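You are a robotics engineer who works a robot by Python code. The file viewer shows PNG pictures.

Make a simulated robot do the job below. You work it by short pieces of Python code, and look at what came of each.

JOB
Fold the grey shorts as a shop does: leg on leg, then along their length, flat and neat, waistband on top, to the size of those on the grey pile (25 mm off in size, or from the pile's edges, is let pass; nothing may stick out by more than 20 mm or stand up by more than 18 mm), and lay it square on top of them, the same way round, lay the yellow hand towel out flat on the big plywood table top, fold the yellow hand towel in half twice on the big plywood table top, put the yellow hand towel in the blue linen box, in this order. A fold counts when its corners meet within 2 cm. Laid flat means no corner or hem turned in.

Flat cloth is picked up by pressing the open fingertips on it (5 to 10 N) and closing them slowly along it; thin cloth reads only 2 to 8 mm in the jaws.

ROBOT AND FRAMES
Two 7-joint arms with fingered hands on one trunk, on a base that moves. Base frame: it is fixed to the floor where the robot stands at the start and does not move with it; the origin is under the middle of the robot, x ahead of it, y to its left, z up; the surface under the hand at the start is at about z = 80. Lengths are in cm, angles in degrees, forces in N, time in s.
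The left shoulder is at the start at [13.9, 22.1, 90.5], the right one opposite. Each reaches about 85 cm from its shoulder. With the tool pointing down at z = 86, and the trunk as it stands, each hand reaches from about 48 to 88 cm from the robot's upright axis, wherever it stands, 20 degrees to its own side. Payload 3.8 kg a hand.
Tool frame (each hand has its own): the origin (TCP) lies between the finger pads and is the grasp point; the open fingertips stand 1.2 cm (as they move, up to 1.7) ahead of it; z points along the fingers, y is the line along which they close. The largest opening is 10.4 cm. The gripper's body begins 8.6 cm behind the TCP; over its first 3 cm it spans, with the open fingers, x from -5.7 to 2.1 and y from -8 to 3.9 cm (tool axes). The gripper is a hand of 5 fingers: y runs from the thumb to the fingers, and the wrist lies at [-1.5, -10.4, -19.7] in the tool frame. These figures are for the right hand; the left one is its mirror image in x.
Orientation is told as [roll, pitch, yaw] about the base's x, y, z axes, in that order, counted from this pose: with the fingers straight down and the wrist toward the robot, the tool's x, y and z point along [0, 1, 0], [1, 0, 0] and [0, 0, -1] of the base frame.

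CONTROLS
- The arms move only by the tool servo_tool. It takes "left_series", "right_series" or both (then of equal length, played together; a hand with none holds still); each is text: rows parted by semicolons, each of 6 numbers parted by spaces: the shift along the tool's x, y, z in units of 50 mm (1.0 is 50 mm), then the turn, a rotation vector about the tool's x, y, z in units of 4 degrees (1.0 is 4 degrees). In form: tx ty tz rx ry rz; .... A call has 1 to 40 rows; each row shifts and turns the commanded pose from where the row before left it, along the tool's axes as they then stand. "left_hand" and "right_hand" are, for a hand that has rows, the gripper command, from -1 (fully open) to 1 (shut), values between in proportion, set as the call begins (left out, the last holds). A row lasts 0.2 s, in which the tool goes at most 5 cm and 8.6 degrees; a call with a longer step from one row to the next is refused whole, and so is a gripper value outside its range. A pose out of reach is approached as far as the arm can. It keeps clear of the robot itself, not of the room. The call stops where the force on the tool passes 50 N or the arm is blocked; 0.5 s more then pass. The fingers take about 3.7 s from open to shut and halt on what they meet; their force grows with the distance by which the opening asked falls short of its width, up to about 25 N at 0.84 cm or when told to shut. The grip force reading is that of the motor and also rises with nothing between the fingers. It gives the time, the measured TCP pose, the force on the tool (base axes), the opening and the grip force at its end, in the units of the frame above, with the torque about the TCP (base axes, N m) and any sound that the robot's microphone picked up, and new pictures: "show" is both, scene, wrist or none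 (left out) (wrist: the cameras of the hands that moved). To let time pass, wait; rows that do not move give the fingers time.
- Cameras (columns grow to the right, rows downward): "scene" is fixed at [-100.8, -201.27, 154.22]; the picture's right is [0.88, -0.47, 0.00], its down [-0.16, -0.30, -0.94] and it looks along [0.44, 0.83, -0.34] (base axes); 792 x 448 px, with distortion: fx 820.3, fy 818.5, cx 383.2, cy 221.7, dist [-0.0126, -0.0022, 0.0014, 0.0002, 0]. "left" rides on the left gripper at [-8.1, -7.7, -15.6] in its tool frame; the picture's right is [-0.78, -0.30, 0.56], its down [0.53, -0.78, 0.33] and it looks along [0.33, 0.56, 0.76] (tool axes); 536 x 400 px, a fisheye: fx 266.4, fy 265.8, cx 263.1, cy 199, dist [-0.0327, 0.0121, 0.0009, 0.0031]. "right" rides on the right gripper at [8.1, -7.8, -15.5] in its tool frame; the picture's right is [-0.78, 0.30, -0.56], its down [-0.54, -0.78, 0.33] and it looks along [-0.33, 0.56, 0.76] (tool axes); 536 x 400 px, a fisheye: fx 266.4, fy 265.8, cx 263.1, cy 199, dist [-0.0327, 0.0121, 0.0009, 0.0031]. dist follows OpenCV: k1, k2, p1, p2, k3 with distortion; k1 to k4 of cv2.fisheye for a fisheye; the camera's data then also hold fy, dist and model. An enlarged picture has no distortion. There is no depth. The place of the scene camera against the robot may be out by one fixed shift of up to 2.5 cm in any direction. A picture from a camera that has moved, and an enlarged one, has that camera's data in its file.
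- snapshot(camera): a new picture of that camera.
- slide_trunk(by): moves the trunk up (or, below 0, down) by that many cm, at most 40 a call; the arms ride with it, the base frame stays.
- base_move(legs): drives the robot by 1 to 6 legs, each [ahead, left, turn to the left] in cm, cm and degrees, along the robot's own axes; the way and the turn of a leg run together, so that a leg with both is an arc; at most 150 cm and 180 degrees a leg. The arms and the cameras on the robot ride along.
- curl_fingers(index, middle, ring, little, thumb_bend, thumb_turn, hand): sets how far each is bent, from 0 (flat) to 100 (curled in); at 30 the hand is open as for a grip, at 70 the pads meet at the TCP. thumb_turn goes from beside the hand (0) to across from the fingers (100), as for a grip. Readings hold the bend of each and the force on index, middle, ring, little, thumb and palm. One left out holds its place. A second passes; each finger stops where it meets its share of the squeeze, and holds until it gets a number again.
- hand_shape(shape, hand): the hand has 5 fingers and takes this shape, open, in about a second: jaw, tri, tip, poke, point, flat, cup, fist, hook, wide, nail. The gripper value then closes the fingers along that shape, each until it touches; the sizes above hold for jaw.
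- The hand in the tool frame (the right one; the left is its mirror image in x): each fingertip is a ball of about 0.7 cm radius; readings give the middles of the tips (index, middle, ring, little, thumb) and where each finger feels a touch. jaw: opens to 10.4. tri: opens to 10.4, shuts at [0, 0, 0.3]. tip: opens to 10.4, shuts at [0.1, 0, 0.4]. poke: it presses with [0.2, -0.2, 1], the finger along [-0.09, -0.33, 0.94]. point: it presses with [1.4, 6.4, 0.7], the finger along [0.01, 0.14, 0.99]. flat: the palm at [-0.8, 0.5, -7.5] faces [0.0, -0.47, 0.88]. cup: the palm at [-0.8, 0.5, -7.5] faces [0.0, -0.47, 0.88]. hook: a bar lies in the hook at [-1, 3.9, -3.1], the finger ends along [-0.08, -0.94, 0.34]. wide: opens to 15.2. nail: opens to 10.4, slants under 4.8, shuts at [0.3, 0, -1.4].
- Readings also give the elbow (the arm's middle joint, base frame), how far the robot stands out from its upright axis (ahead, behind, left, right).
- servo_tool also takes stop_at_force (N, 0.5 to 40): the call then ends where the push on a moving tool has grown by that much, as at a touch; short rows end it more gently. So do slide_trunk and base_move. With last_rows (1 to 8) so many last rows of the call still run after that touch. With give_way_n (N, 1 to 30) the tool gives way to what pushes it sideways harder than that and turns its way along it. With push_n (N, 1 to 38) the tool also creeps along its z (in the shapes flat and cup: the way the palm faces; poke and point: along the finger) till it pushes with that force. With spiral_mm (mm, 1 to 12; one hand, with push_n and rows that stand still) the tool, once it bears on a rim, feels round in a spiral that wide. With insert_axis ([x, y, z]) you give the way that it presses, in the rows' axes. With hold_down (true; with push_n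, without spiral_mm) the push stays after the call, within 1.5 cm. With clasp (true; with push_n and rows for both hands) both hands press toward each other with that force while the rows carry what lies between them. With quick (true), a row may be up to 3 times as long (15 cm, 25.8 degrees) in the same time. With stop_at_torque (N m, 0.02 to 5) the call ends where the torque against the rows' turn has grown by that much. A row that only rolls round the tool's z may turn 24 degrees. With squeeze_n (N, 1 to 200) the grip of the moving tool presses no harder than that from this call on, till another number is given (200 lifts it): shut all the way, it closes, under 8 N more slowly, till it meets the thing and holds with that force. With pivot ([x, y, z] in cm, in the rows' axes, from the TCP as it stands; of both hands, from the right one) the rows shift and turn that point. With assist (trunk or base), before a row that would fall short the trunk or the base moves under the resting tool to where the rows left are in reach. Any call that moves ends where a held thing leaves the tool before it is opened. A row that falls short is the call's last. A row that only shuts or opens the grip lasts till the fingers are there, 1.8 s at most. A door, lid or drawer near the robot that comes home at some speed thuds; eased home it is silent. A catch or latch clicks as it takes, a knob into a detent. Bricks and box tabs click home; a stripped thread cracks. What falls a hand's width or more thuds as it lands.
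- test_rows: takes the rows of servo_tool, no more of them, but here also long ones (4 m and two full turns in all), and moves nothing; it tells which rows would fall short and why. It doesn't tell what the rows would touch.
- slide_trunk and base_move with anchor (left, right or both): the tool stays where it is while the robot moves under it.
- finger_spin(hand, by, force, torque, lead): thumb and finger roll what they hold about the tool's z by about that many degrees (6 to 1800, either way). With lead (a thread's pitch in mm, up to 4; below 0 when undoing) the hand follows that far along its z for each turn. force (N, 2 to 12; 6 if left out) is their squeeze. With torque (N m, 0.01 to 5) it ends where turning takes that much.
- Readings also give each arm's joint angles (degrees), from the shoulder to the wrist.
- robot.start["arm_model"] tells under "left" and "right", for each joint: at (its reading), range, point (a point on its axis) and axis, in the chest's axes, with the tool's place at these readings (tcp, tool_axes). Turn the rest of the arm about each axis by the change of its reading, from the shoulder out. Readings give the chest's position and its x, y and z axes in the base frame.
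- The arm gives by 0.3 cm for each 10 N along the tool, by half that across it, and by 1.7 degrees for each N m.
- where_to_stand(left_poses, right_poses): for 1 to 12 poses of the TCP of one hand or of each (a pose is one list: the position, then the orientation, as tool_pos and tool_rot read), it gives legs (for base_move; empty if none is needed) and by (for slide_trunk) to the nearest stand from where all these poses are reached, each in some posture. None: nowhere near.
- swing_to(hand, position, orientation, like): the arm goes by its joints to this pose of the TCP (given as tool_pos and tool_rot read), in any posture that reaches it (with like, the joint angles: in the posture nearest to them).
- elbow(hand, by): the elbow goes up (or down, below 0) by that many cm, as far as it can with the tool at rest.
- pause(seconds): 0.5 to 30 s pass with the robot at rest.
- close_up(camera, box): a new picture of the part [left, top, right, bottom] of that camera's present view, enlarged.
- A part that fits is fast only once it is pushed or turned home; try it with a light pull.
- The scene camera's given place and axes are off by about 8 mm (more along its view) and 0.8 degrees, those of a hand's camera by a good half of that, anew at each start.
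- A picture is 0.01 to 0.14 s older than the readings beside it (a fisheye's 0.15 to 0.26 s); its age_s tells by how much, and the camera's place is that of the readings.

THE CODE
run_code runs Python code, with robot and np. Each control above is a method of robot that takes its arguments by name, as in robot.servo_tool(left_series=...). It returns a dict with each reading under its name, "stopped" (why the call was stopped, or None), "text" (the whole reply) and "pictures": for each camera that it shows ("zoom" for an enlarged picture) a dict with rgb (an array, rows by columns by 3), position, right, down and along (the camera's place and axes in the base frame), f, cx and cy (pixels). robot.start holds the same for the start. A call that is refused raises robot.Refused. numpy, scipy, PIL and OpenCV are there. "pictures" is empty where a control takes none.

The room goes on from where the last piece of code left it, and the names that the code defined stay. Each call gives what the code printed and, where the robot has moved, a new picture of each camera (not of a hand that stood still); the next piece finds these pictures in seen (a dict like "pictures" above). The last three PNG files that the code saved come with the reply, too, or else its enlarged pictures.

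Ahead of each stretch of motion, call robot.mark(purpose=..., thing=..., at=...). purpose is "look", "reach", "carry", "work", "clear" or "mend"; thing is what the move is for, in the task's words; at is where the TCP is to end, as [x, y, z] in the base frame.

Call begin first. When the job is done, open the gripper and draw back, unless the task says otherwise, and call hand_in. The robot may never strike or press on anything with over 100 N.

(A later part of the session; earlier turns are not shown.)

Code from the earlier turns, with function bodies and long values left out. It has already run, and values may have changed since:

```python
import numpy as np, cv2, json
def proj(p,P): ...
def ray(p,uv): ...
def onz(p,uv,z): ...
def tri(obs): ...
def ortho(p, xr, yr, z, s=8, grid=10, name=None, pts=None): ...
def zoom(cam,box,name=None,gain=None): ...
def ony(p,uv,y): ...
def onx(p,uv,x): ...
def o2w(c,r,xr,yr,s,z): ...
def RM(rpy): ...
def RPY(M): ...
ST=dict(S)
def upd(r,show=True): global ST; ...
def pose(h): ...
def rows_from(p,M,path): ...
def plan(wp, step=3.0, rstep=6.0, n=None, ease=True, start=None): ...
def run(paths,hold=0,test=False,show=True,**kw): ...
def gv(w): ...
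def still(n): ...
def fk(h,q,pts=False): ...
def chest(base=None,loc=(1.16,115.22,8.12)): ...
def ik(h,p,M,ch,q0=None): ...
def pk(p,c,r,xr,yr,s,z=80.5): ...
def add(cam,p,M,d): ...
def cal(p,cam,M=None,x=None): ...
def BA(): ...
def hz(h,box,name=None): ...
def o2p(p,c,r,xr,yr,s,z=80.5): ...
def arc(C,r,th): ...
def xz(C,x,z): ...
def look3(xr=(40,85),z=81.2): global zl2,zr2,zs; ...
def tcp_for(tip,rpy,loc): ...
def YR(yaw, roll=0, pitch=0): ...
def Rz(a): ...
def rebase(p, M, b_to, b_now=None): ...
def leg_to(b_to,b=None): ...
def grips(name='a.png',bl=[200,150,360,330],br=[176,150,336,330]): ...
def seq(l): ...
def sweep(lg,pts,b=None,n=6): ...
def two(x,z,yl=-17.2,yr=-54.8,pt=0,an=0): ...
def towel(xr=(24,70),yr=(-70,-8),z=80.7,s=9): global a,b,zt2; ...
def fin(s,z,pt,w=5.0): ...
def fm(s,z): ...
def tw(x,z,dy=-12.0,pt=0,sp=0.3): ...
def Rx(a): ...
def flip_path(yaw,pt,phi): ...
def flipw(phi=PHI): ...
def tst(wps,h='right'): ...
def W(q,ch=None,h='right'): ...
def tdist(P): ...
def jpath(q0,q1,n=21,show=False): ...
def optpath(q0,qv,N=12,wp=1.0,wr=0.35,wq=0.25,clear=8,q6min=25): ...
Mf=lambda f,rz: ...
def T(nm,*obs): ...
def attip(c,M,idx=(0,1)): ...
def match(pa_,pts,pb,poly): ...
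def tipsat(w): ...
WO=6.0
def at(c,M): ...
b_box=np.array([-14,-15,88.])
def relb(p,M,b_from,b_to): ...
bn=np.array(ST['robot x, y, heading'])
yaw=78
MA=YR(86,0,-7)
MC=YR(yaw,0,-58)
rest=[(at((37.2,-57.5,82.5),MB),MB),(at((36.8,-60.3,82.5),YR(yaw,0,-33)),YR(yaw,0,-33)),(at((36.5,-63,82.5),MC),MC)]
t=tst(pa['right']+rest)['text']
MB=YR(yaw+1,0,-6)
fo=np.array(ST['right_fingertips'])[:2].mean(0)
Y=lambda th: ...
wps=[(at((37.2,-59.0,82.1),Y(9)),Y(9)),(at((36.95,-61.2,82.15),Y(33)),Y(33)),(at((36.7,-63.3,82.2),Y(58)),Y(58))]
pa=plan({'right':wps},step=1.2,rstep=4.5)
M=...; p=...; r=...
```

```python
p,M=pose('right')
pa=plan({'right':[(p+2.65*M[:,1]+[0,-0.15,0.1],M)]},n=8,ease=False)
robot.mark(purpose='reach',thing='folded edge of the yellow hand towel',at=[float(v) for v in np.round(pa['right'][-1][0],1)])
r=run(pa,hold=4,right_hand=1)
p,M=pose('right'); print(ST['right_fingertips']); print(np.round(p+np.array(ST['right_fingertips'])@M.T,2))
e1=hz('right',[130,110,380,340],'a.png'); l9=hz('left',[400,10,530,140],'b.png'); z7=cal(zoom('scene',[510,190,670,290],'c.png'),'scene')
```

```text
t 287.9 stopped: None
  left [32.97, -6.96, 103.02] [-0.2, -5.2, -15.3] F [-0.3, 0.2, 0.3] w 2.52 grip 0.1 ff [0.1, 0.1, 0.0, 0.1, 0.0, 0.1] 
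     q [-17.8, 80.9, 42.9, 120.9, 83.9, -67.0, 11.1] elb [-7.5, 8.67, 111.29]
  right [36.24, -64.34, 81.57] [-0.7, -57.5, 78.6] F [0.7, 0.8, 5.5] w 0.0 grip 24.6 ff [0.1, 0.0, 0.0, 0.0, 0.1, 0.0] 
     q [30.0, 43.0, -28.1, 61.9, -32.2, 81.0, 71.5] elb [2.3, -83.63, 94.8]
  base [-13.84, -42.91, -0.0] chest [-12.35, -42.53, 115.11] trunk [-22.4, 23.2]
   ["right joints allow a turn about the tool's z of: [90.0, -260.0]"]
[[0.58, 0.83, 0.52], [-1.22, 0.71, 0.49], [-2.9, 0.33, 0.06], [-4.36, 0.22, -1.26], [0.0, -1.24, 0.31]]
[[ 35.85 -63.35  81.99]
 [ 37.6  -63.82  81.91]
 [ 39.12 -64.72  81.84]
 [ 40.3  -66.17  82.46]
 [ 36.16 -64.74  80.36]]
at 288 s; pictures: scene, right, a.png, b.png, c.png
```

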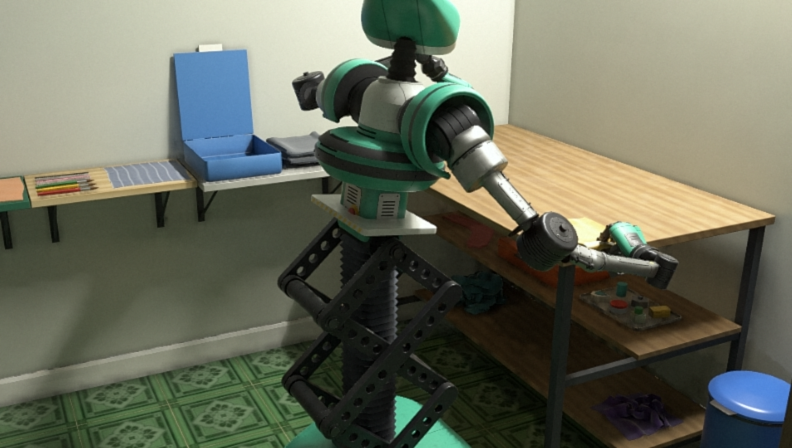

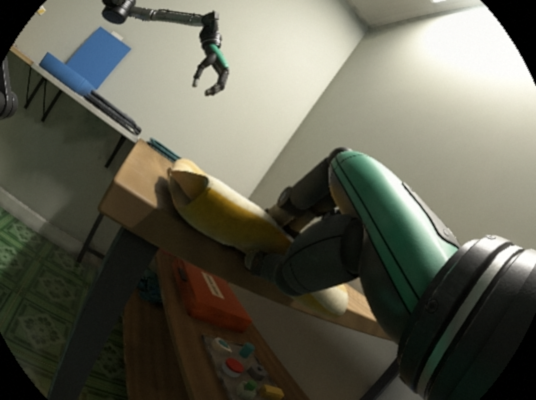

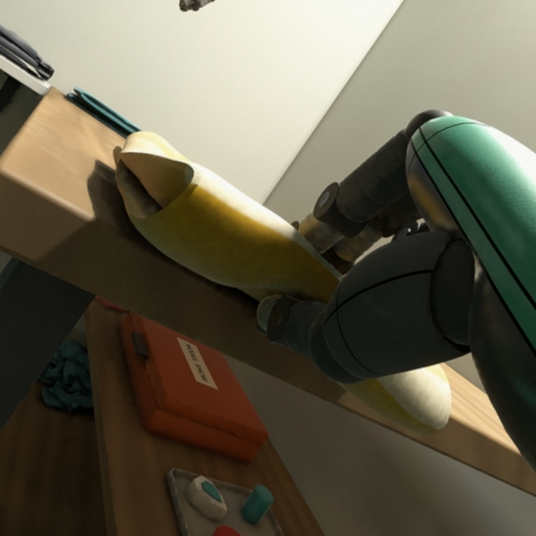

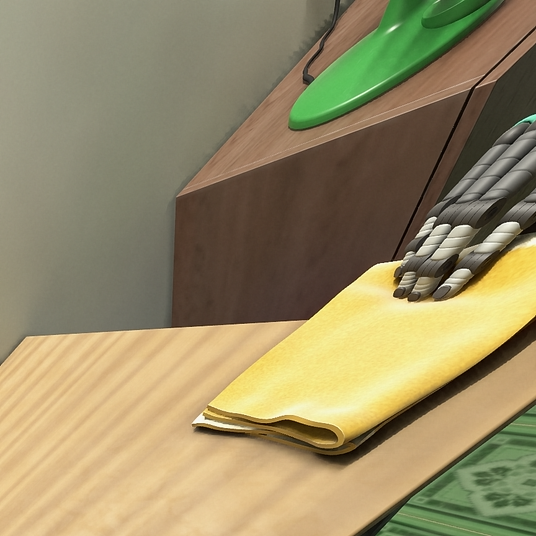

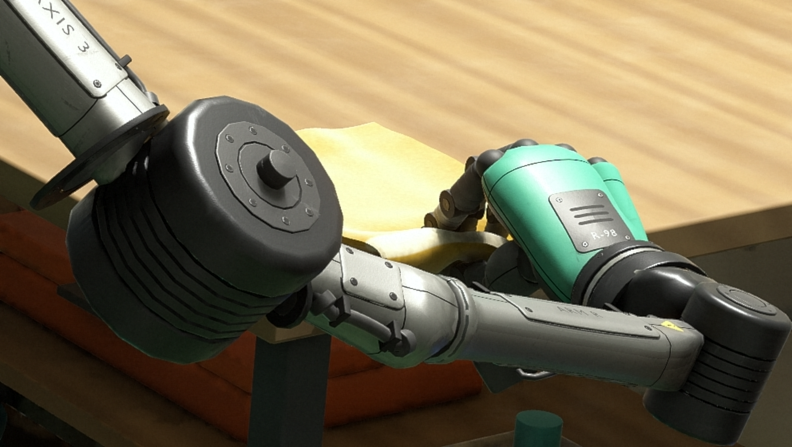

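```python
fa=onz(l9,(206,410),82.7); fb=onz(l9,(343,440),82.7); mid=(fa+fb)/2; print(np.round(fa,1),np.round(fb,1))
p,M=pose('right'); d=mid-p; print('len',np.linalg.norm(d[:2]),'axis',np.degrees(np.arctan2(d[1],d[0])),'end line',np.degrees(np.arctan2((fa-fb)[1],(fa-fb)[0])))
lift=[((36.4,-63.0,86),YR(78,0,-57)),((36.9,-57.5,94),YR(78,0,-56)),((37.5,-52,102.5),YR(74,0,-56)),((38.5,-51,106),YR(55,0,-56)),((43,-47,109),YR(25,0,-55))]
lay=[relb(p_,M_,b_box,bn) for p_,M_ in (((-18.5,46,110),YR(85,0,-52)),((-18.5,57,108),YR(85,0,-52)),((-18.5,57.5,99),YR(85,0,-50)),((-18.5,50,91),YR(85,0,-42)),((-18.5,44.5,86.5),YR(85,0,-32)),((-18.5,41,92),YR(85,0,-40)))]
pa=plan({'right':lift+lay[:1]},step=2.6,rstep=5); print(len(pa['right']))
t=tst(pa['right']+lay[1:])['text']; print(t)
p1=plan({'right':lift[:3]},step=2.2,rstep=5); print(len(p1['right']))
if 'every row is in reach' in t:
    robot.mark(purpose='carry',thing='folded yellow hand towel to the blue linen box',at=[-18.5,44.5,86.5])
    r=run(p1,hold=1)
    e1=hz('right',[60,60,380,400],'a.png'); l9=hz('left',[340,0,530,190],'b.png'); z7=cal(zoom('scene',[500,130,680,260],'c.png'),'scene')
```

```text
[ 45.4 -47.6  82.7] [ 32.5 -45.9  82.7]
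len 17.77518756882069 axis 81.27809466252057 end line -7.741386457364555
30
every row is in reach
right fingertips at the last pose, as now bent (base frame): [[43.0, -35.9, 91.9], [42.9, -37.7, 91.8], [42.2, -39.4, 91.9], [41.2, -40.7, 92.8], [41.3, -36.4, 90.7]]
14
t 291.1 stopped: None
  left [33.03, -6.99, 103.01] [-0.2, -5.2, -15.3] F [-0.3, 0.2, 0.3] w 2.52 grip 0.1 ff [0.0, 0.0, 0.0, 0.0, 0.0, 0.0] 
     q [-17.8, 80.9, 42.9, 120.9, 83.9, -67.0, 11.1] elb [-7.5, 8.67, 111.29]
  right [37.7, -51.98, 102.24] [0.5, -56.0, 73.5] F [0.2, -0.2, -0.7] w 0.0 grip 25.3 ff [0.0, 0.0, 0.0, 0.0, 0.0, 0.0] 
     q [38.9, 53.5, -31.1, 102.7, -36.2, 45.2, 102.8] elb [3.3, -87.19, 99.82]
  base [-13.84, -42.91, -0.0] chest [-12.28, -42.54, 115.11] trunk [-22.4, 23.2]
   ["right joints allow a turn about the tool's z of: [40.0, -310.0]"]
at 292 s; pictures: scene, right, a.png, b.png, c.png
```

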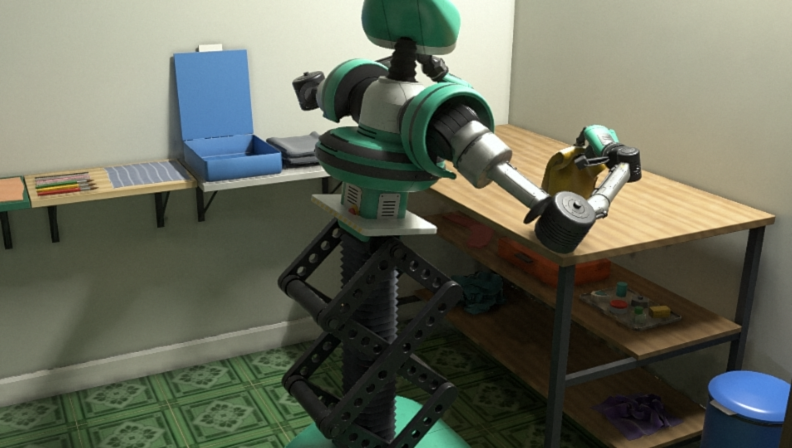

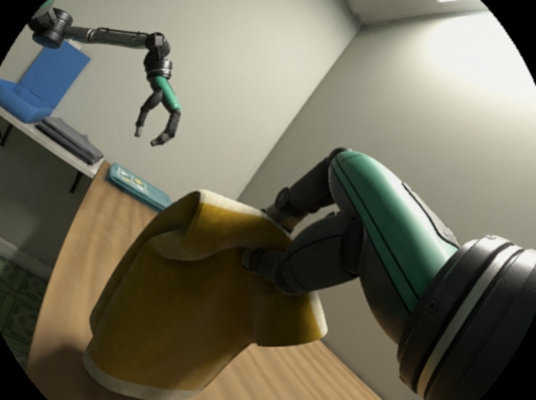

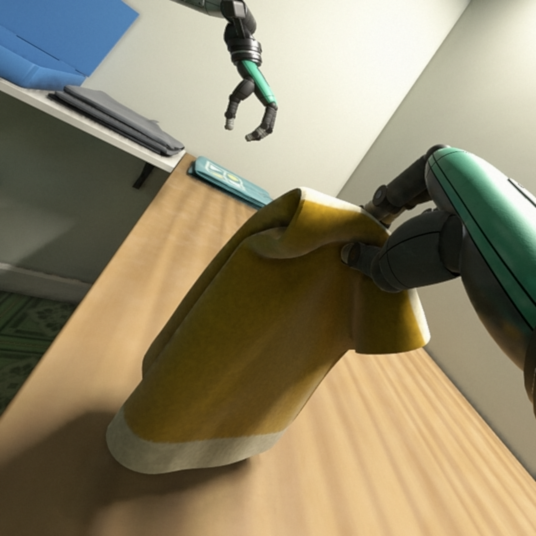

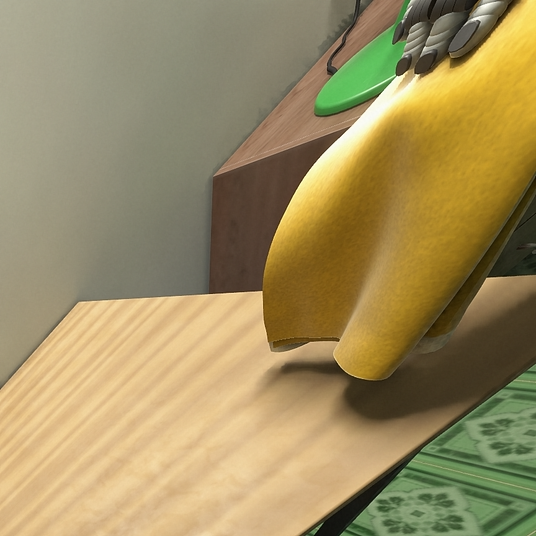

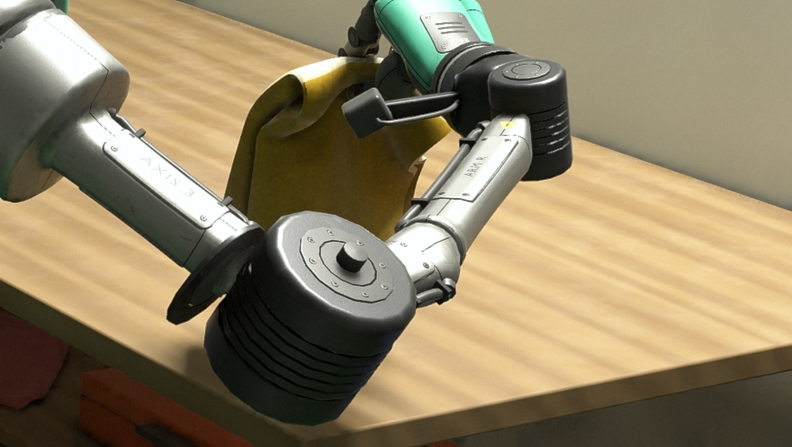

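```python
p,M=pose('right')
for nm,u1,u2 in (('low near',(108,432),(437,348)),('top near',(145,372),(385,378)),('far',(272,447),(272,350))):
    X=T(nm,(e1,u1),(l9,u2)); print('   rel',np.round(Rz(-73.5)@(X-p),1))
CH=(np.array(ST['chest position']),np.array(ST['chest axes']).T)
b_box=np.array([-16,-15,88.])
lay=[relb(p_,M_,b_box,bn) for p_,M_ in (((-18.5,44,110),YR(86,0,-55)),((-18.5,55,108),YR(86,0,-55)),((-18.5,56,99),YR(86,0,-55)),((-18.5,50,91),YR(86,0,-45)),((-18.5,44.5,86.5),YR(86,0,-32)),((-18.5,41,92),YR(86,0,-40)))]
sw=[((39,-51,105.5),YR(55,0,-59)),((43,-47,108.5),YR(25,0,-58))]+lay[:1]
pa=plan({'right':sw},step=2.6,rstep=5); print(len(pa['right']),np.round(lay[0][0],1))
t=tst(pa['right']+lay[1:])['text']; print(t)
```

```text
low near [ 31.  -50.5  83.9] [0.1, 0.1]
   rel [ -0.5   6.9 -18.3]
top near [ 32.  -46.5  84.3] [0.04, 0.04]
   rel [  3.6   7.  -18. ]
far [ 44.1 -51.3  82. ] [0.26, 0.26]
   rel [  2.5  -5.9 -20.2]
19 [ 45.  -38.4 110. ]
every row is in reach
right fingertips at the last pose, as now bent (base frame): [[43.0, -37.8, 92.0], [42.8, -39.3, 92.0], [41.7, -41.3, 91.9], [41.2, -42.8, 93.0], [41.2, -38.3, 90.8]]
at 295 s; pictures: scene
```

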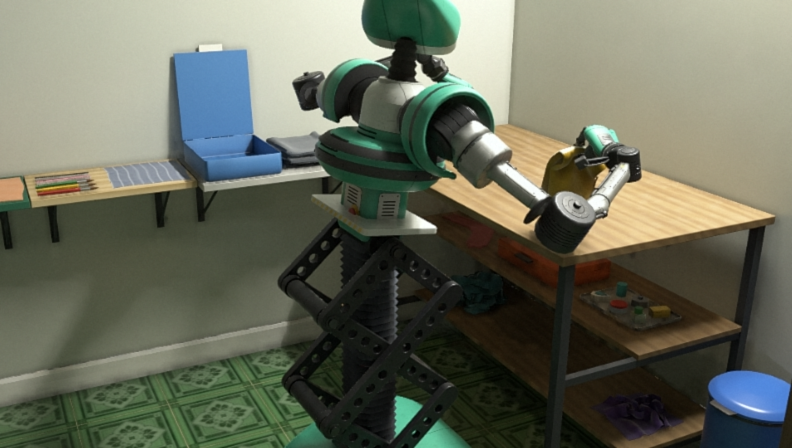

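```python
r=run(pa,hold=1)
lg=leg_to(b_box); print(lg)
sweep(lg,[(24.5,-31),(24.5,31),(-35,0),(-35,-20),(59,4.5),(47,36),(6,56)])
print(tst(lay[1:])['text'])
```

```text
t 299.0 stopped: None
  left [33.04, -6.99, 103.0] [-0.2, -5.2, -15.3] F [-0.1, 0.2, 0.3] w 2.52 grip 0.1 ff [0.0, 0.1, 0.0, 0.0, 0.0, 0.1] 
     q [-17.8, 80.9, 42.9, 120.9, 83.8, -66.9, 11.1] elb [-7.61, 8.7, 111.31]
  right [45.01, -38.34, 110.0] [-0.1, -55.1, -1.7] F [0.0, 0.1, -0.6] w 0.0 grip 24.8 ff [0.0, 0.0, 0.0, 0.0, 0.1, 0.0] 
     q [87.7, 19.8, -83.7, 110.5, -10.5, -91.2, 83.9] elb [19.7, -71.81, 109.78]
  base [-13.84, -42.92, -0.0] chest [-12.28, -42.54, 115.15] trunk [-22.4, 23.2]
   ["right joints allow a turn about the tool's z of: [80.0, -260.0]"]
[19.7, 23.9, 88.0]
0.0 [-13.84 -42.92] [(np.float64(11.0), np.float64(-74.0)), (np.float64(11.0), np.float64(-12.0)), (np.float64(-49.0), np.float64(-43.0)), (np.float64(-49.0), np.float64(-63.0)), (np.float64(45.0), np.float64(-38.0)), (np.float64(33.0), np.float64(-7.0)), (np.float64(-8.0), np.float64(13.0))]
0.17 [-11.1  -38.56] [(np.float64(20.0), np.float64(-62.0)), (np.float64(5.0), np.float64(-2.0)), (np.float64(-45.0), np.float64(-47.0)), (np.float64(-40.0), np.float64(-67.0)), (np.float64(45.0), np.float64(-19.0)), (np.float64(25.0), np.float64(8.0)), (np.float64(-19.0), np.float64(17.0))]
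0.33 [ -9.55 -33.65] [(np.float64(27.0), np.float64(-49.0)), (np.float64(-3.0), np.float64(5.0)), (np.float64(-40.0), np.float64(-51.0)), (np.float64(-30.0), np.float64(-68.0)), (np.float64(40.0), np.float64(-1.0)), (np.float64(14.0), np.float64(21.0)), (np.float64(-32.0), np.float64(18.0))]
0.5 [ -9.3  -28.51] [(np.float64(30.0), np.float64(-34.0)), (np.float64(-13.0), np.float64(11.0)), (np.float64(-34.0), np.float64(-53.0)), (np.float64(-21.0), np.float64(-67.0)), (np.float64(30.0), np.float64(16.0)), (np.float64(-0.0), np.float64(30.0)), (np.float64(-44.0), np.float64(16.0))]
0.67 [-10.35 -23.47] [(np.float64(29.0), np.float64(-19.0)), (np.float64(-24.0), np.float64(14.0)), (np.float64(-29.0), np.float64(-53.0)), (np.float64(-11.0), np.float64(-64.0)), (np.float64(16.0), np.float64(29.0)), (np.float64(-17.0), np.float64(35.0)), (np.float64(-55.0), np.float64(11.0))]
0.83 [-12.65 -18.86] [(np.float64(24.0), np.float64(-4.0)), (np.float64(-35.0), np.float64(13.0)), (np.float64(-23.0), np.float64(-52.0)), (np.float64(-4.0), np.float64(-58.0)), (np.float64(-0.0), np.float64(39.0)), (np.float64(-34.0), np.float64(36.0)), (np.float64(-65.0), np.float64(3.0))]
1.0 [-16.04 -14.99] [(np.float64(16.0), np.float64(8.0)), (np.float64(-46.0), np.float64(11.0)), (np.float64(-17.0), np.float64(-50.0)), (np.float64(3.0), np.float64(-51.0)), (np.float64(-18.0), np.float64(44.0)), (np.float64(-50.0), np.float64(33.0)), (np.float64(-72.0), np.float64(-7.0))]
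every row is in reach
right fingertips at the last pose, as now bent (base frame): [[42.8, -37.8, 92.0], [42.9, -39.2, 92.0], [41.8, -41.3, 91.9], [41.2, -42.8, 93.0], [41.2, -38.6, 90.8]]
at 299 s; pictures: scene, right
```

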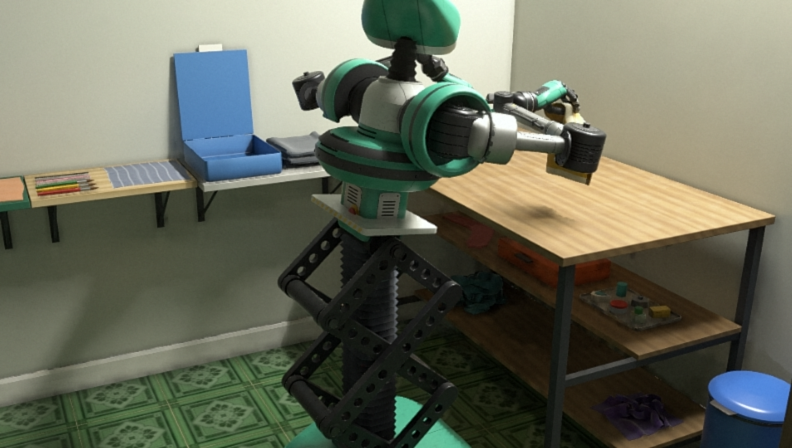

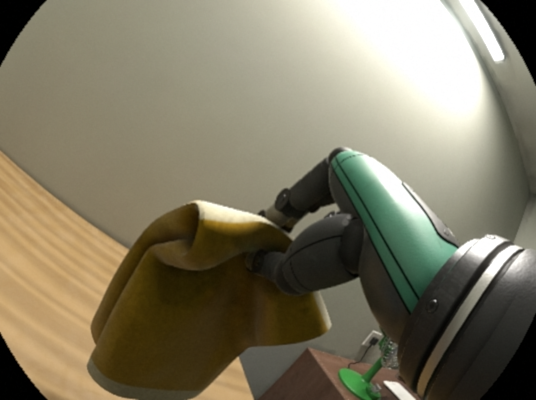

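```python
bm=[-18,-30,44.]
l1_=leg_to(bm); l2_=leg_to(b_box,bm); print(l1_,l2_)
import io,contextlib
def sw2(lg,b):
    out=[]
    for s in np.linspace(0,1,7):
        t=np.radians(lg[2])*s+1e-9; V=np.array([[np.sin(t),-(1-np.cos(t))],[1-np.cos(t),np.sin(t)]])/t
        D=Rz(b[2])[:2,:2]@V@(np.array(lg[:2])*s)+b[:2]; A=Rz(b[2]+lg[2]*s)[:2,:2]
        out.append([D+A@p for p in [(24.5,-31),(24.5,31),(-35,0),(-35,-20),(-35,20)]])
    o=np.array(out); print('x',o[...,0].min().round(),o[...,0].max().round(),'y',o[...,1].min().round(),o[...,1].max().round())
sw2(l1_,ST['robot x, y, heading']); sw2(l2_,bm)
r=upd(robot.base_move(legs=[l1_,l2_]))
lb=hz('left',[280,20,536,280],'a.png'); rb=hz('right',[0,150,300,400],'b.png'); zb=cal(zoom('scene',[160,70,340,200],'c.png'),'scene')
```

```text
[1.0, 13.9, 44.0] [14.9, 4.4, 44.0]
x -57.0 22.0 y -74.0 9.0
x -57.0 23.0 y -69.0 12.0
t 305.9 stopped: None
  left [-48.61, 33.6, 103.04] [-0.2, -5.2, 71.8] F [-0.2, 0.2, 0.3] w 2.52 grip 0.0 ff [0.0, 0.1, 0.0, 0.0, 0.1, 0.1] 
     q [-17.8, 80.9, 42.9, 120.9, 83.9, -66.9, 11.1] elb [-66.42, -6.08, 111.3]
  right [-16.67, 43.9, 109.98] [-0.1, -54.9, 85.2] F [0.0, -0.1, -0.8] w 0.0 grip 25.6 ff [0.1, 0.0, 0.0, 0.0, 0.1, 0.0] 
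     q [87.7, 19.8, -83.6, 110.5, -10.4, -91.4, 83.8] elb [15.4, 17.01, 109.69]
  base [-15.69, -14.62, 86.9] chest [-15.44, -13.5, 115.13] trunk [-22.4, 23.2]
at 306 s; pictures: scene, right, left, a.png, b.png, c.png
```

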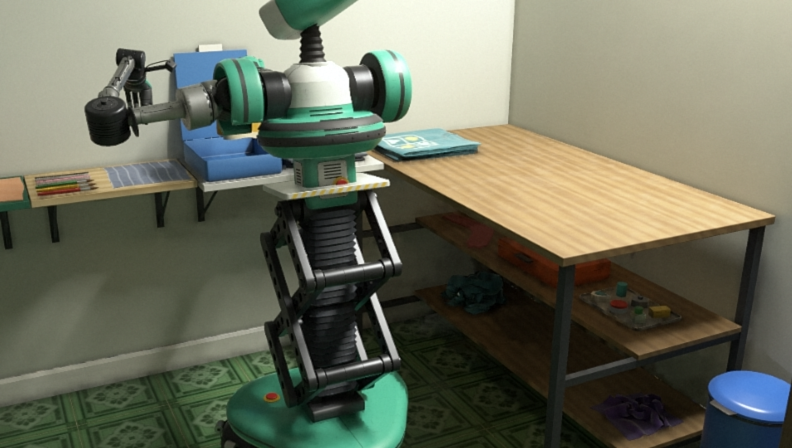

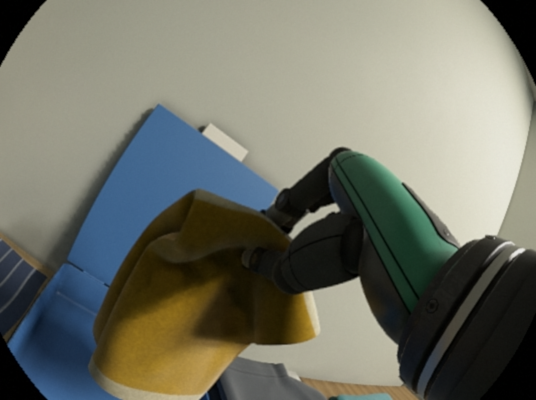

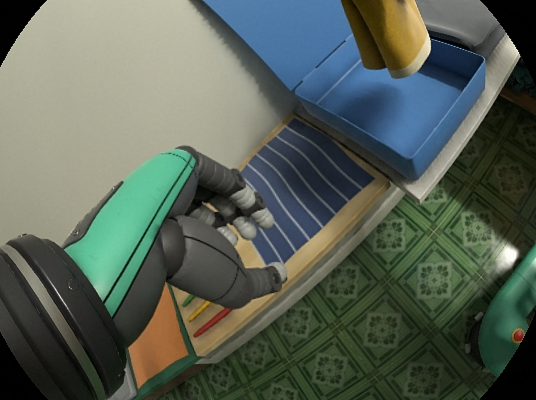

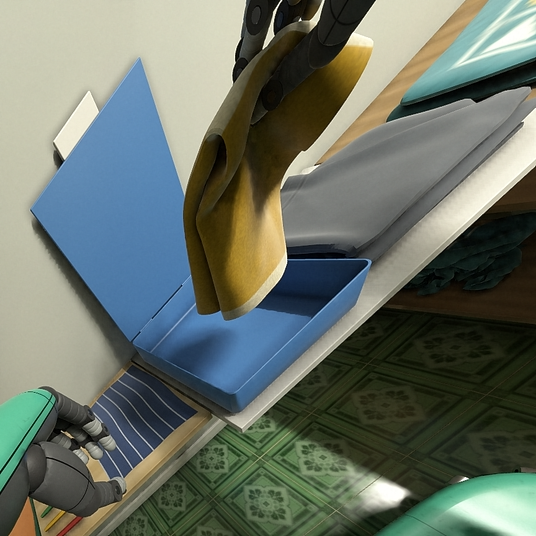

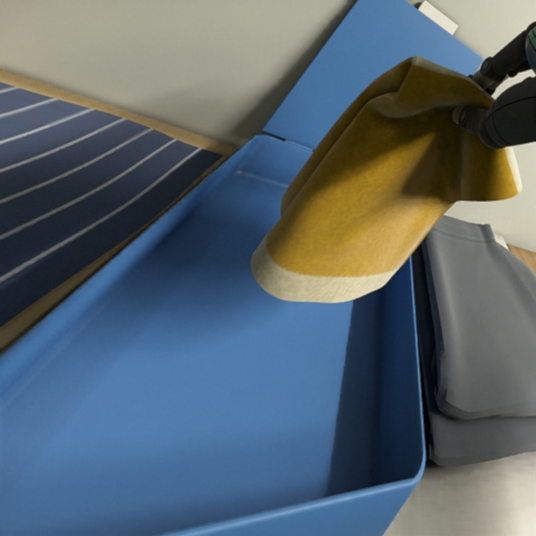

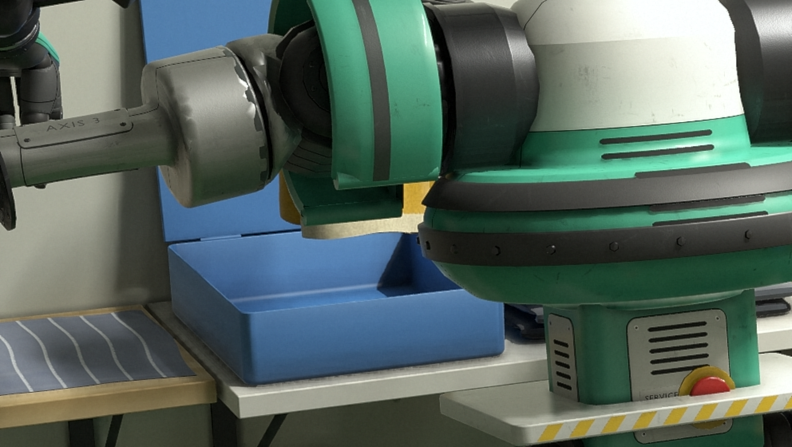

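```python
lc=hz('left',[285,20,495,200],'a.png')
T('front right',(lb,(370,260)),(rb,(422,478)))
T('back left',(lb,(133,342)),(rb,(259,135)),(zb,(168,245)))
T('front left',(lb,(234,393)),(zb,(247,313)))
ortho(lc,(-36,0),(30,70),87.0,14,name='b.png',grid=5); ortho(rb,(-36,0),(30,70),87.0,14,name='c.png',grid=5)
```

```text
front right [-8.1 35.8 88.1] [0.54, 0.54]
back left [-30.2  64.5  87.3] [0.32, 0.19, 0.3]
front left [-30.7  37.3  86.9] [0.2, 0.2]
at 308 s; pictures: a.png, b.png, c.png
```

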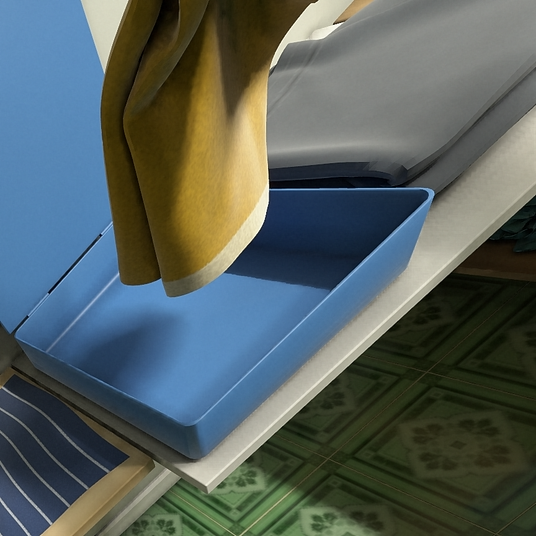

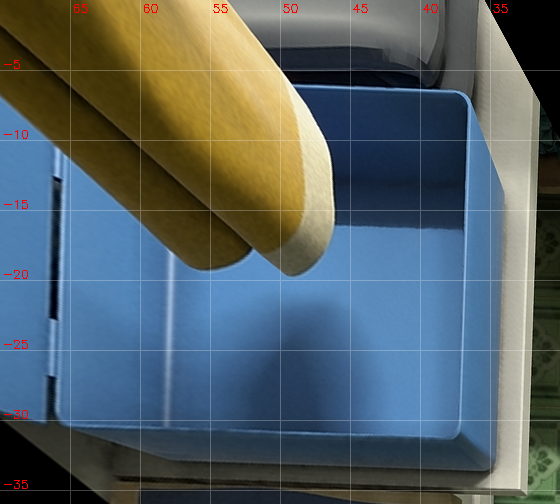

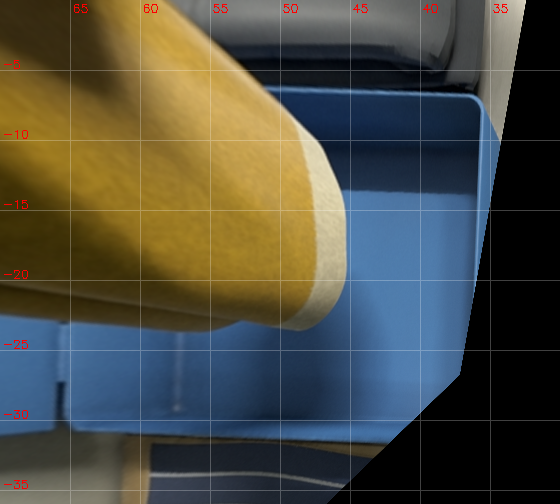

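```python
YB=lambda th: YR(85.3,0,-th)
s1=[((-17.8,53,109),YB(55)),((-18.2,58.6,105.5),YB(55)),((-18.2,59.2,102.0),YB(55))]
nxt=[((-18.3,55.5,97.3),YB(55)),((-18.4,51,91),YB(50)),((-18.5,46,86.5),YB(35)),((-18.5,42,91),YB(42)),((-18,30,103),YB(30))]
pa=plan({'right':s1},step=1.6); print(len(pa['right']))
t=tst(pa['right']+nxt)['text']; print(t)
if 'every row is in reach' in t:
    r=run(pa,hold=3)
    lc=hz('left',[270,0,490,200],'a.png'); rb=hz('right',[0,150,330,400],'b.png'); zb=cal(zoom('scene',[170,100,300,190],'c.png'),'scene')
```

```text
15
every row is in reach
right fingertips at the last pose, as now bent (base frame): [[-18.6, 30.9, 102.9], [-17.2, 30.9, 102.8], [-15.3, 29.6, 103.0], [-13.7, 29.2, 104.1], [-18.3, 29.2, 102.0]]
t 312.8 stopped: None
  left [-48.64, 33.67, 102.98] [-0.2, -5.2, 71.7] F [-0.2, -0.2, 0.2] w 2.52 grip 0.1 ff [0.0, 0.1, 0.0, 0.0, 0.1, 0.0] 
     q [-17.8, 80.9, 42.9, 120.9, 83.9, -66.9, 11.1] elb [-66.42, -6.08, 111.3]
  right [-18.26, 59.21, 101.97] [0.0, -54.8, 85.1] F [0.0, 0.0, -0.5] w 0.0 grip 25.5 ff [0.0, 0.0, 0.0, 0.0, 0.1, 0.0] 
     q [84.2, 5.1, -86.9, 67.2, -17.4, -64.3, 95.0] elb [7.97, 17.79, 107.61]
  base [-15.69, -14.62, 86.9] chest [-15.49, -13.45, 115.11] trunk [-22.4, 23.2]
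   ["right joints allow a turn about the tool's z of: [50.0, -90.0]"]
at 313 s; pictures: scene, right, a.png, b.png, c.png
```

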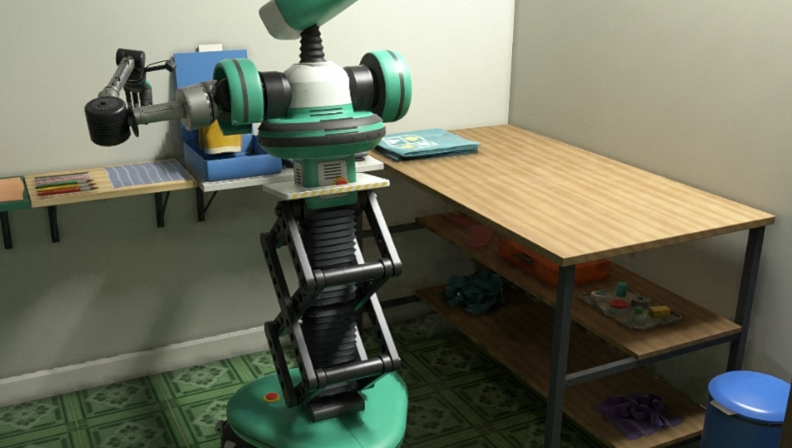

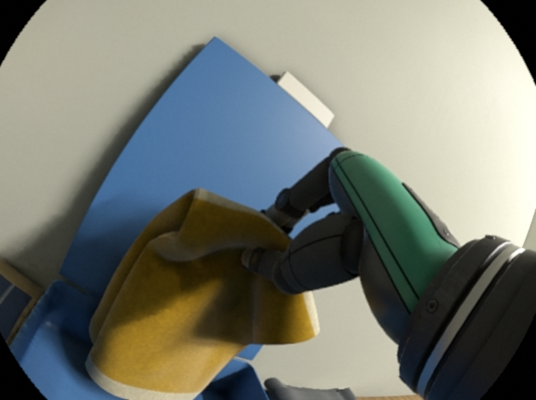

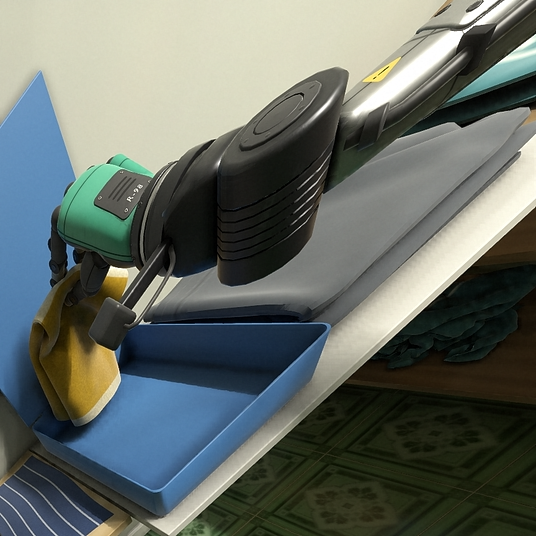

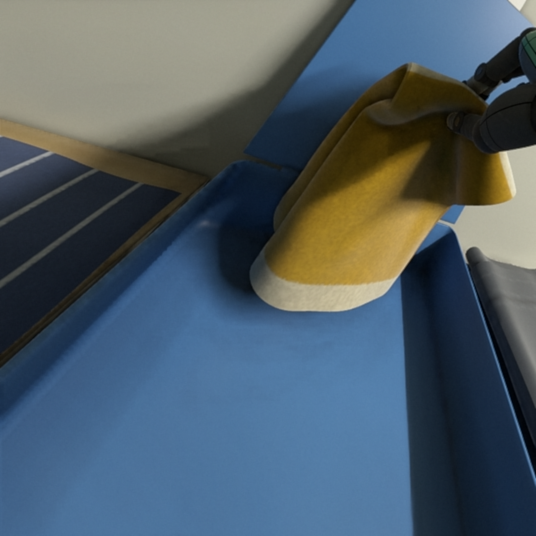

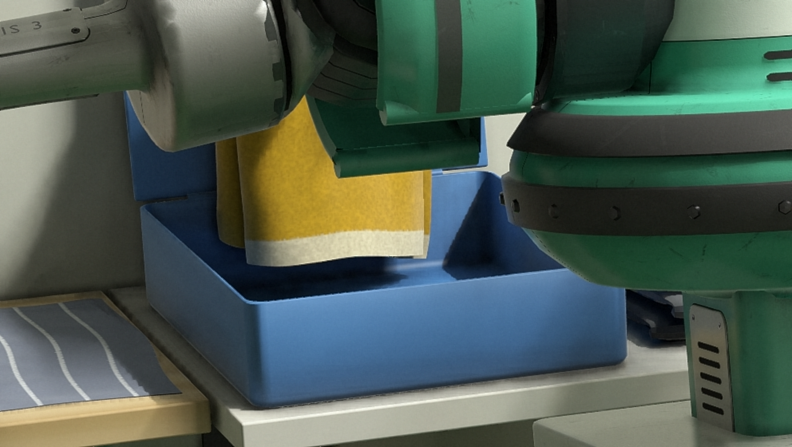

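```python
ld=hz('left',[305,50,405,140],'a.png')
match(rb,[(254,290),(275,308),(310,312),(350,309),(385,293)],zb,[(246,262),(280,266),(320,262),(355,257),(390,257),(424,258)])
T('top left',(rb,(275,228)),(zb,(219,238)))
print(np.round(onz(rb,(222,224),80.5),1))
```

```text
(254, 290) [-24.4  57.5  84.1] 0.03 [254. 263.]
(275, 308) [-22.7  56.8  83.9] 0.02 [283. 266.]
(310, 312) [-20.3  56.6  83.9] 0.02 [318. 262.]
(350, 309) [-17.3  57.   83.8] 0.02 [359. 257.]
(385, 293) [-13.5  59.1  82.9] 0.02 [404. 257.]
top left [-25.3  61.5  85. ] [0.24, 0.24]
[-28.7  65.2  80.5]
at 315 s; pictures: a.png
```

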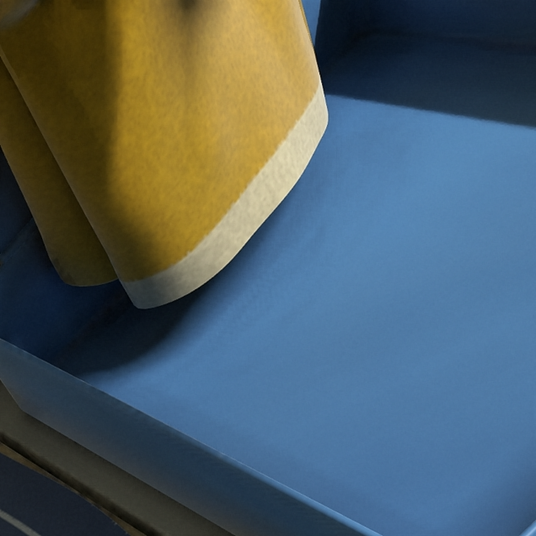

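```python
s2=[((-18.2,61.0,101.0),YB(55)),((-18.2,60.6,99.4),YB(55)),((-18.2,58.0,98.2),YB(55)),((-18.3,55.2,97.1),YB(55)),((-18.3,53.6,95.3),YB(55))]
pa=plan({'right':s2},step=0.9); print(len(pa['right']))
r=run(pa,hold=1)
lc=hz('left',[300,30,430,160],'a.png'); rb=hz('right',[0,150,330,400],'b.png'); zb=cal(zoom('scene',[170,100,300,190],'c.png'),'scene')
```

```text
17
t 318.5 stopped: None
  left [-48.65, 33.66, 102.97] [-0.2, -5.2, 71.7] F [-0.2, -0.2, 0.1] w 2.52 grip 0.0 ff [0.1, 0.1, 0.1, 0.0, 0.0, 0.0] 
     q [-17.8, 80.9, 42.9, 120.9, 83.8, -66.9, 11.1] elb [-66.42, -6.08, 111.3]
  right [-18.23, 53.65, 95.36] [-0.3, -55.2, 85.8] F [-0.2, 0.1, -0.4] w 0.0 grip 25.9 ff [0.0, 0.0, 0.0, 0.0, 0.0, 0.0] 
     q [77.5, 9.7, -91.8, 78.3, -24.4, -72.5, 100.1] elb [10.2, 16.49, 104.2]
  base [-15.69, -14.63, 86.9] chest [-15.49, -13.47, 115.14] trunk [-22.4, 23.2]
   ["right joints allow a turn about the tool's z of: [80.0, -110.0]"]
at 319 s; pictures: scene, right, a.png, b.png, c.png
```

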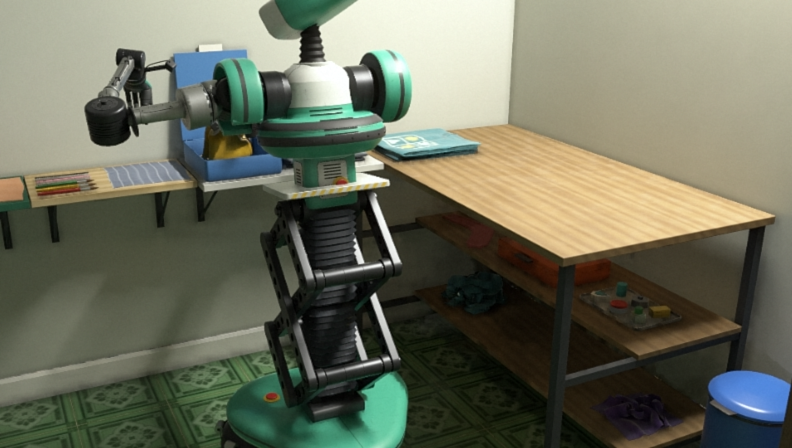

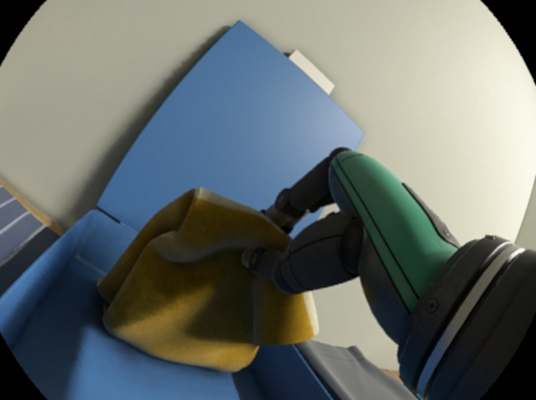

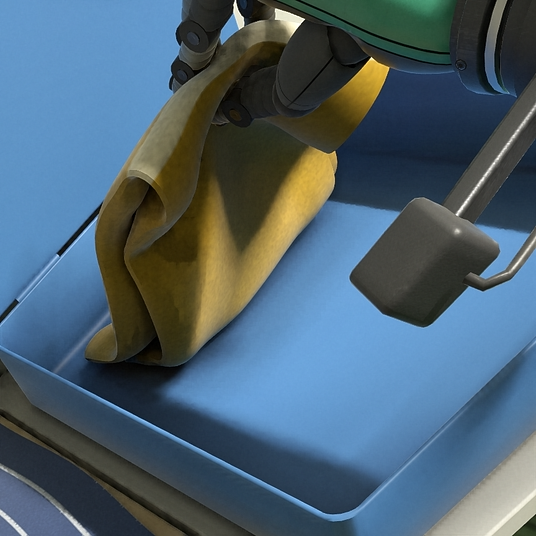

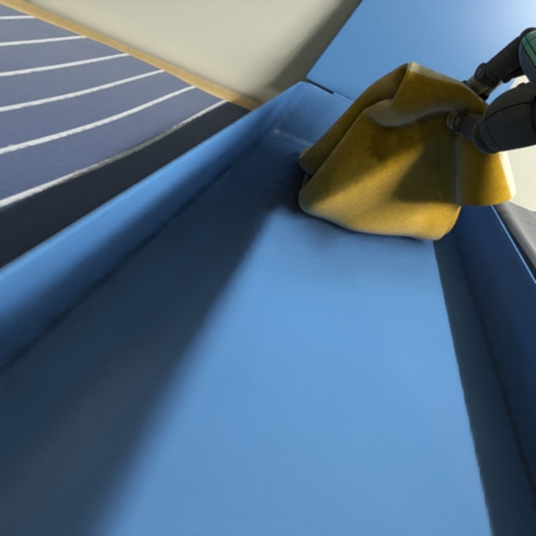

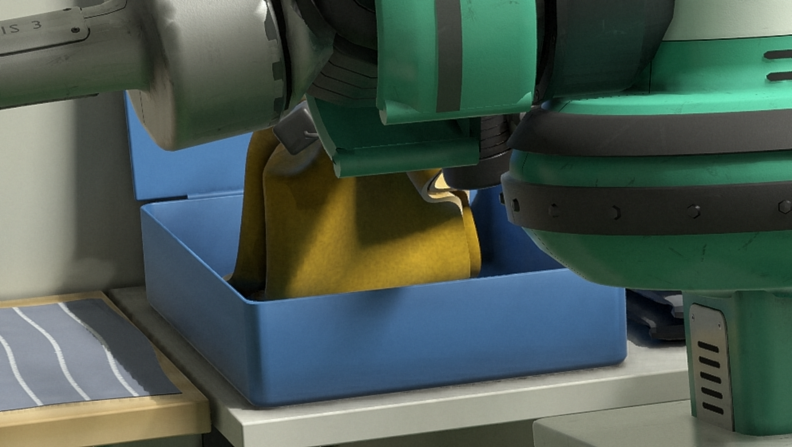

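```python
ld=hz('left',[312,85,362,135],'a.png'); rd=hz('right',[80,250,160,350],'b.png')
print(np.round(onz(lc,(85,357),81.3),1),np.round(onz(lc,(125,360),80.8),1),np.round(onz(lc,(178,366),80.8),1),np.round(onz(lc,(330,190),81.3),1))
```

```text
[-25.9  63.2  81.3] [-24.8  60.4  80.8] [-23.9  56.2  80.8] [-9.9 56.4 81.3]
at 319 s; pictures: a.png, b.png
```

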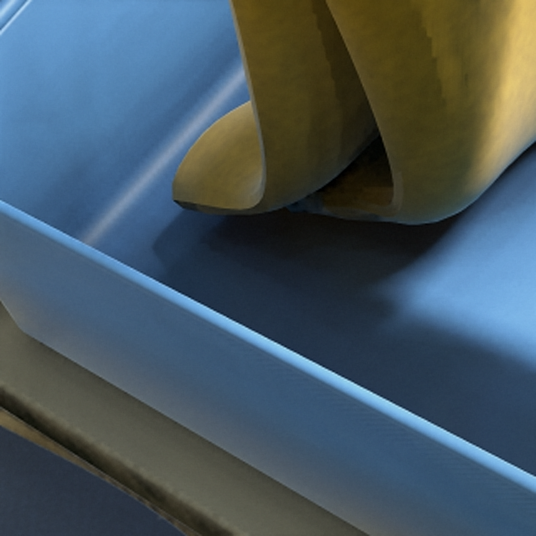

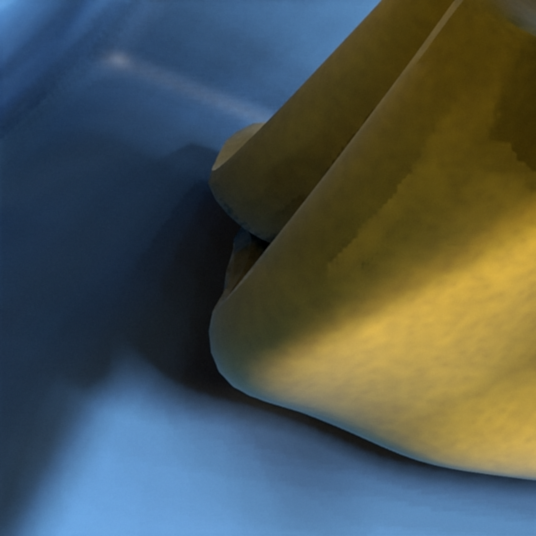

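```python
s3=[((-18.35,50.8,94.4),YB(55)),((-18.4,48.6,92.3),YB(54))]
pa=plan({'right':s3},step=0.9); print(len(pa['right']))
r=run(pa,hold=1)
lc=hz('left',[300,30,430,160],'a.png'); ld=hz('left',[312,85,372,145],'b.png'); rd=hz('right',[60,150,340,380],'c.png')
```

```text
9
t 321.1 stopped: None
  left [-48.65, 33.66, 102.98] [-0.2, -5.2, 71.7] F [-0.2, -0.2, 0.1] w 2.52 grip 0.1 ff [0.1, 0.0, 0.0, 0.0, 0.0, 0.0] 
     q [-17.9, 80.9, 42.8, 120.9, 83.8, -66.8, 11.1] elb [-66.42, -6.08, 111.3]
  right [-18.41, 48.61, 92.25] [0.6, -54.2, 85.0] F [-0.1, 0.1, -0.5] w 0.0 grip 25.7 ff [0.0, 0.0, 0.1, 0.1, 0.0, 0.1] 
     q [73.3, 12.5, -94.1, 87.3, -27.2, -79.7, 100.8] elb [11.59, 15.39, 102.31]
  base [-15.69, -14.62, 86.9] chest [-15.47, -13.5, 115.2] trunk [-22.4, 23.2]
   ["right joints allow a turn about the tool's z of: [110.0, -110.0]"]
at 321 s; pictures: scene, right, a.png, b.png, c.png
```

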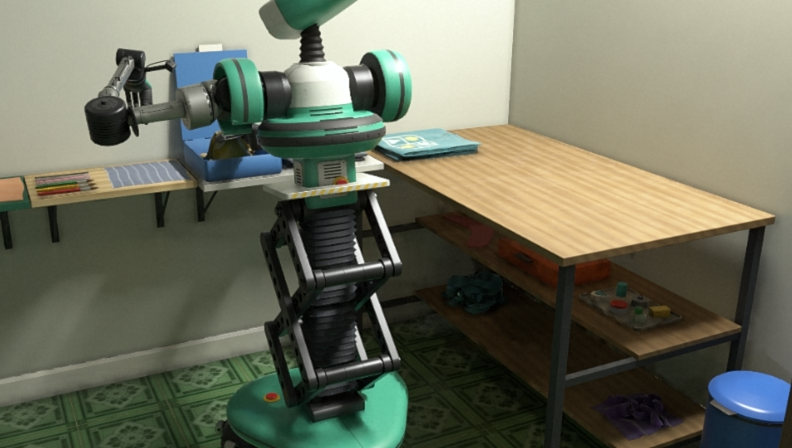

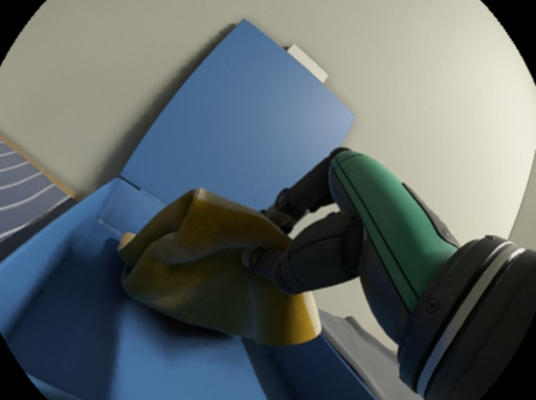

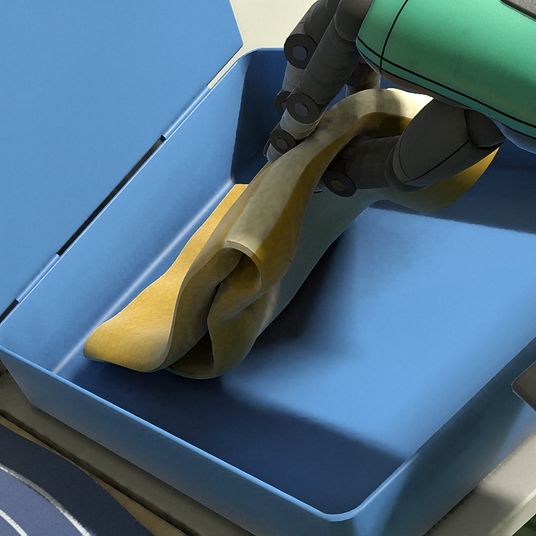

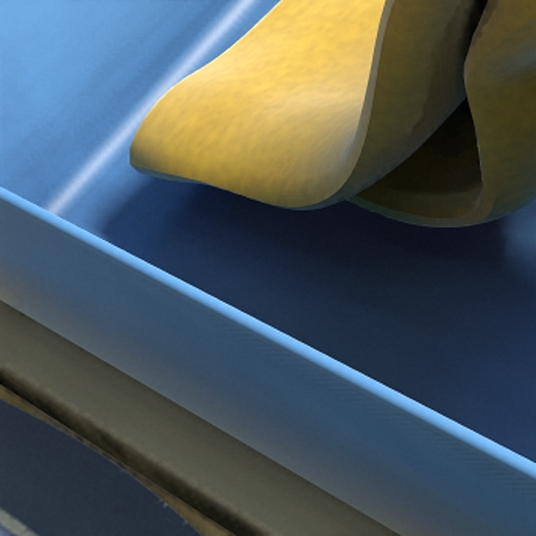

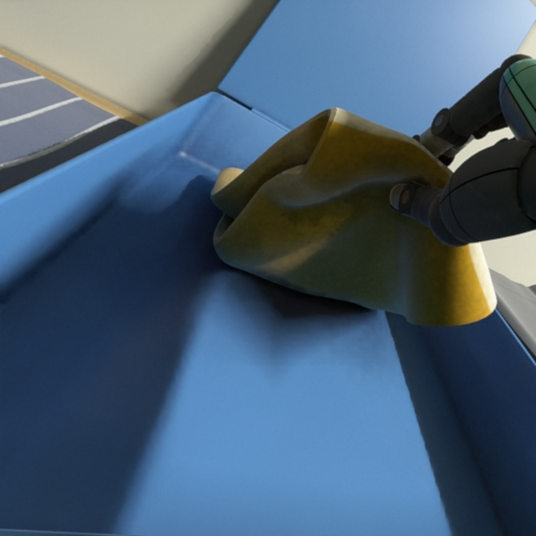

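```python
a0=np.round(onz(lc,(84,352),81.8),1); b0=np.round(onz(lc,(236,184),82.3),1)
pa=plan({'right':[((-18.45,46.9,92.0),YB(53))]},step=0.6); print(len(pa['right']))
r=run(pa,hold=1)
lc2=hz('left',[300,30,430,160],'a.png'); ld=hz('left',[312,85,372,145],'b.png'); rd=hz('right',[60,150,340,380],'c.png')
print(a0,b0)
```

```text
5
t 322.8 stopped: None
  left [-48.64, 33.66, 102.98] [-0.2, -5.2, 71.7] F [-0.3, -0.2, 0.1] w 2.52 grip 0.1 ff [0.0, 0.0, 0.0, 0.0, 0.0, 0.1] 
     q [-17.9, 80.9, 42.8, 120.9, 83.8, -66.8, 11.1] elb [-66.42, -6.08, 111.3]
  right [-18.43, 46.87, 92.05] [-0.1, -52.8, 84.9] F [-0.1, 0.5, -0.5] w 0.0 grip 25.3 ff [0.0, 0.0, 0.1, 0.0, 0.0, 0.0] 
     q [72.4, 13.2, -93.7, 90.9, -26.3, -82.7, 98.6] elb [12.01, 15.22, 101.89]
  base [-15.69, -14.62, 86.9] chest [-15.47, -13.49, 115.2] trunk [-22.4, 23.2]
   ["right joints allow a turn about the tool's z of: [110.0, -110.0]"]
[-25.9  63.1  81.8] [-11.2  62.4  82.3]
at 323 s; pictures: scene, right, a.png, b.png, c.png
```

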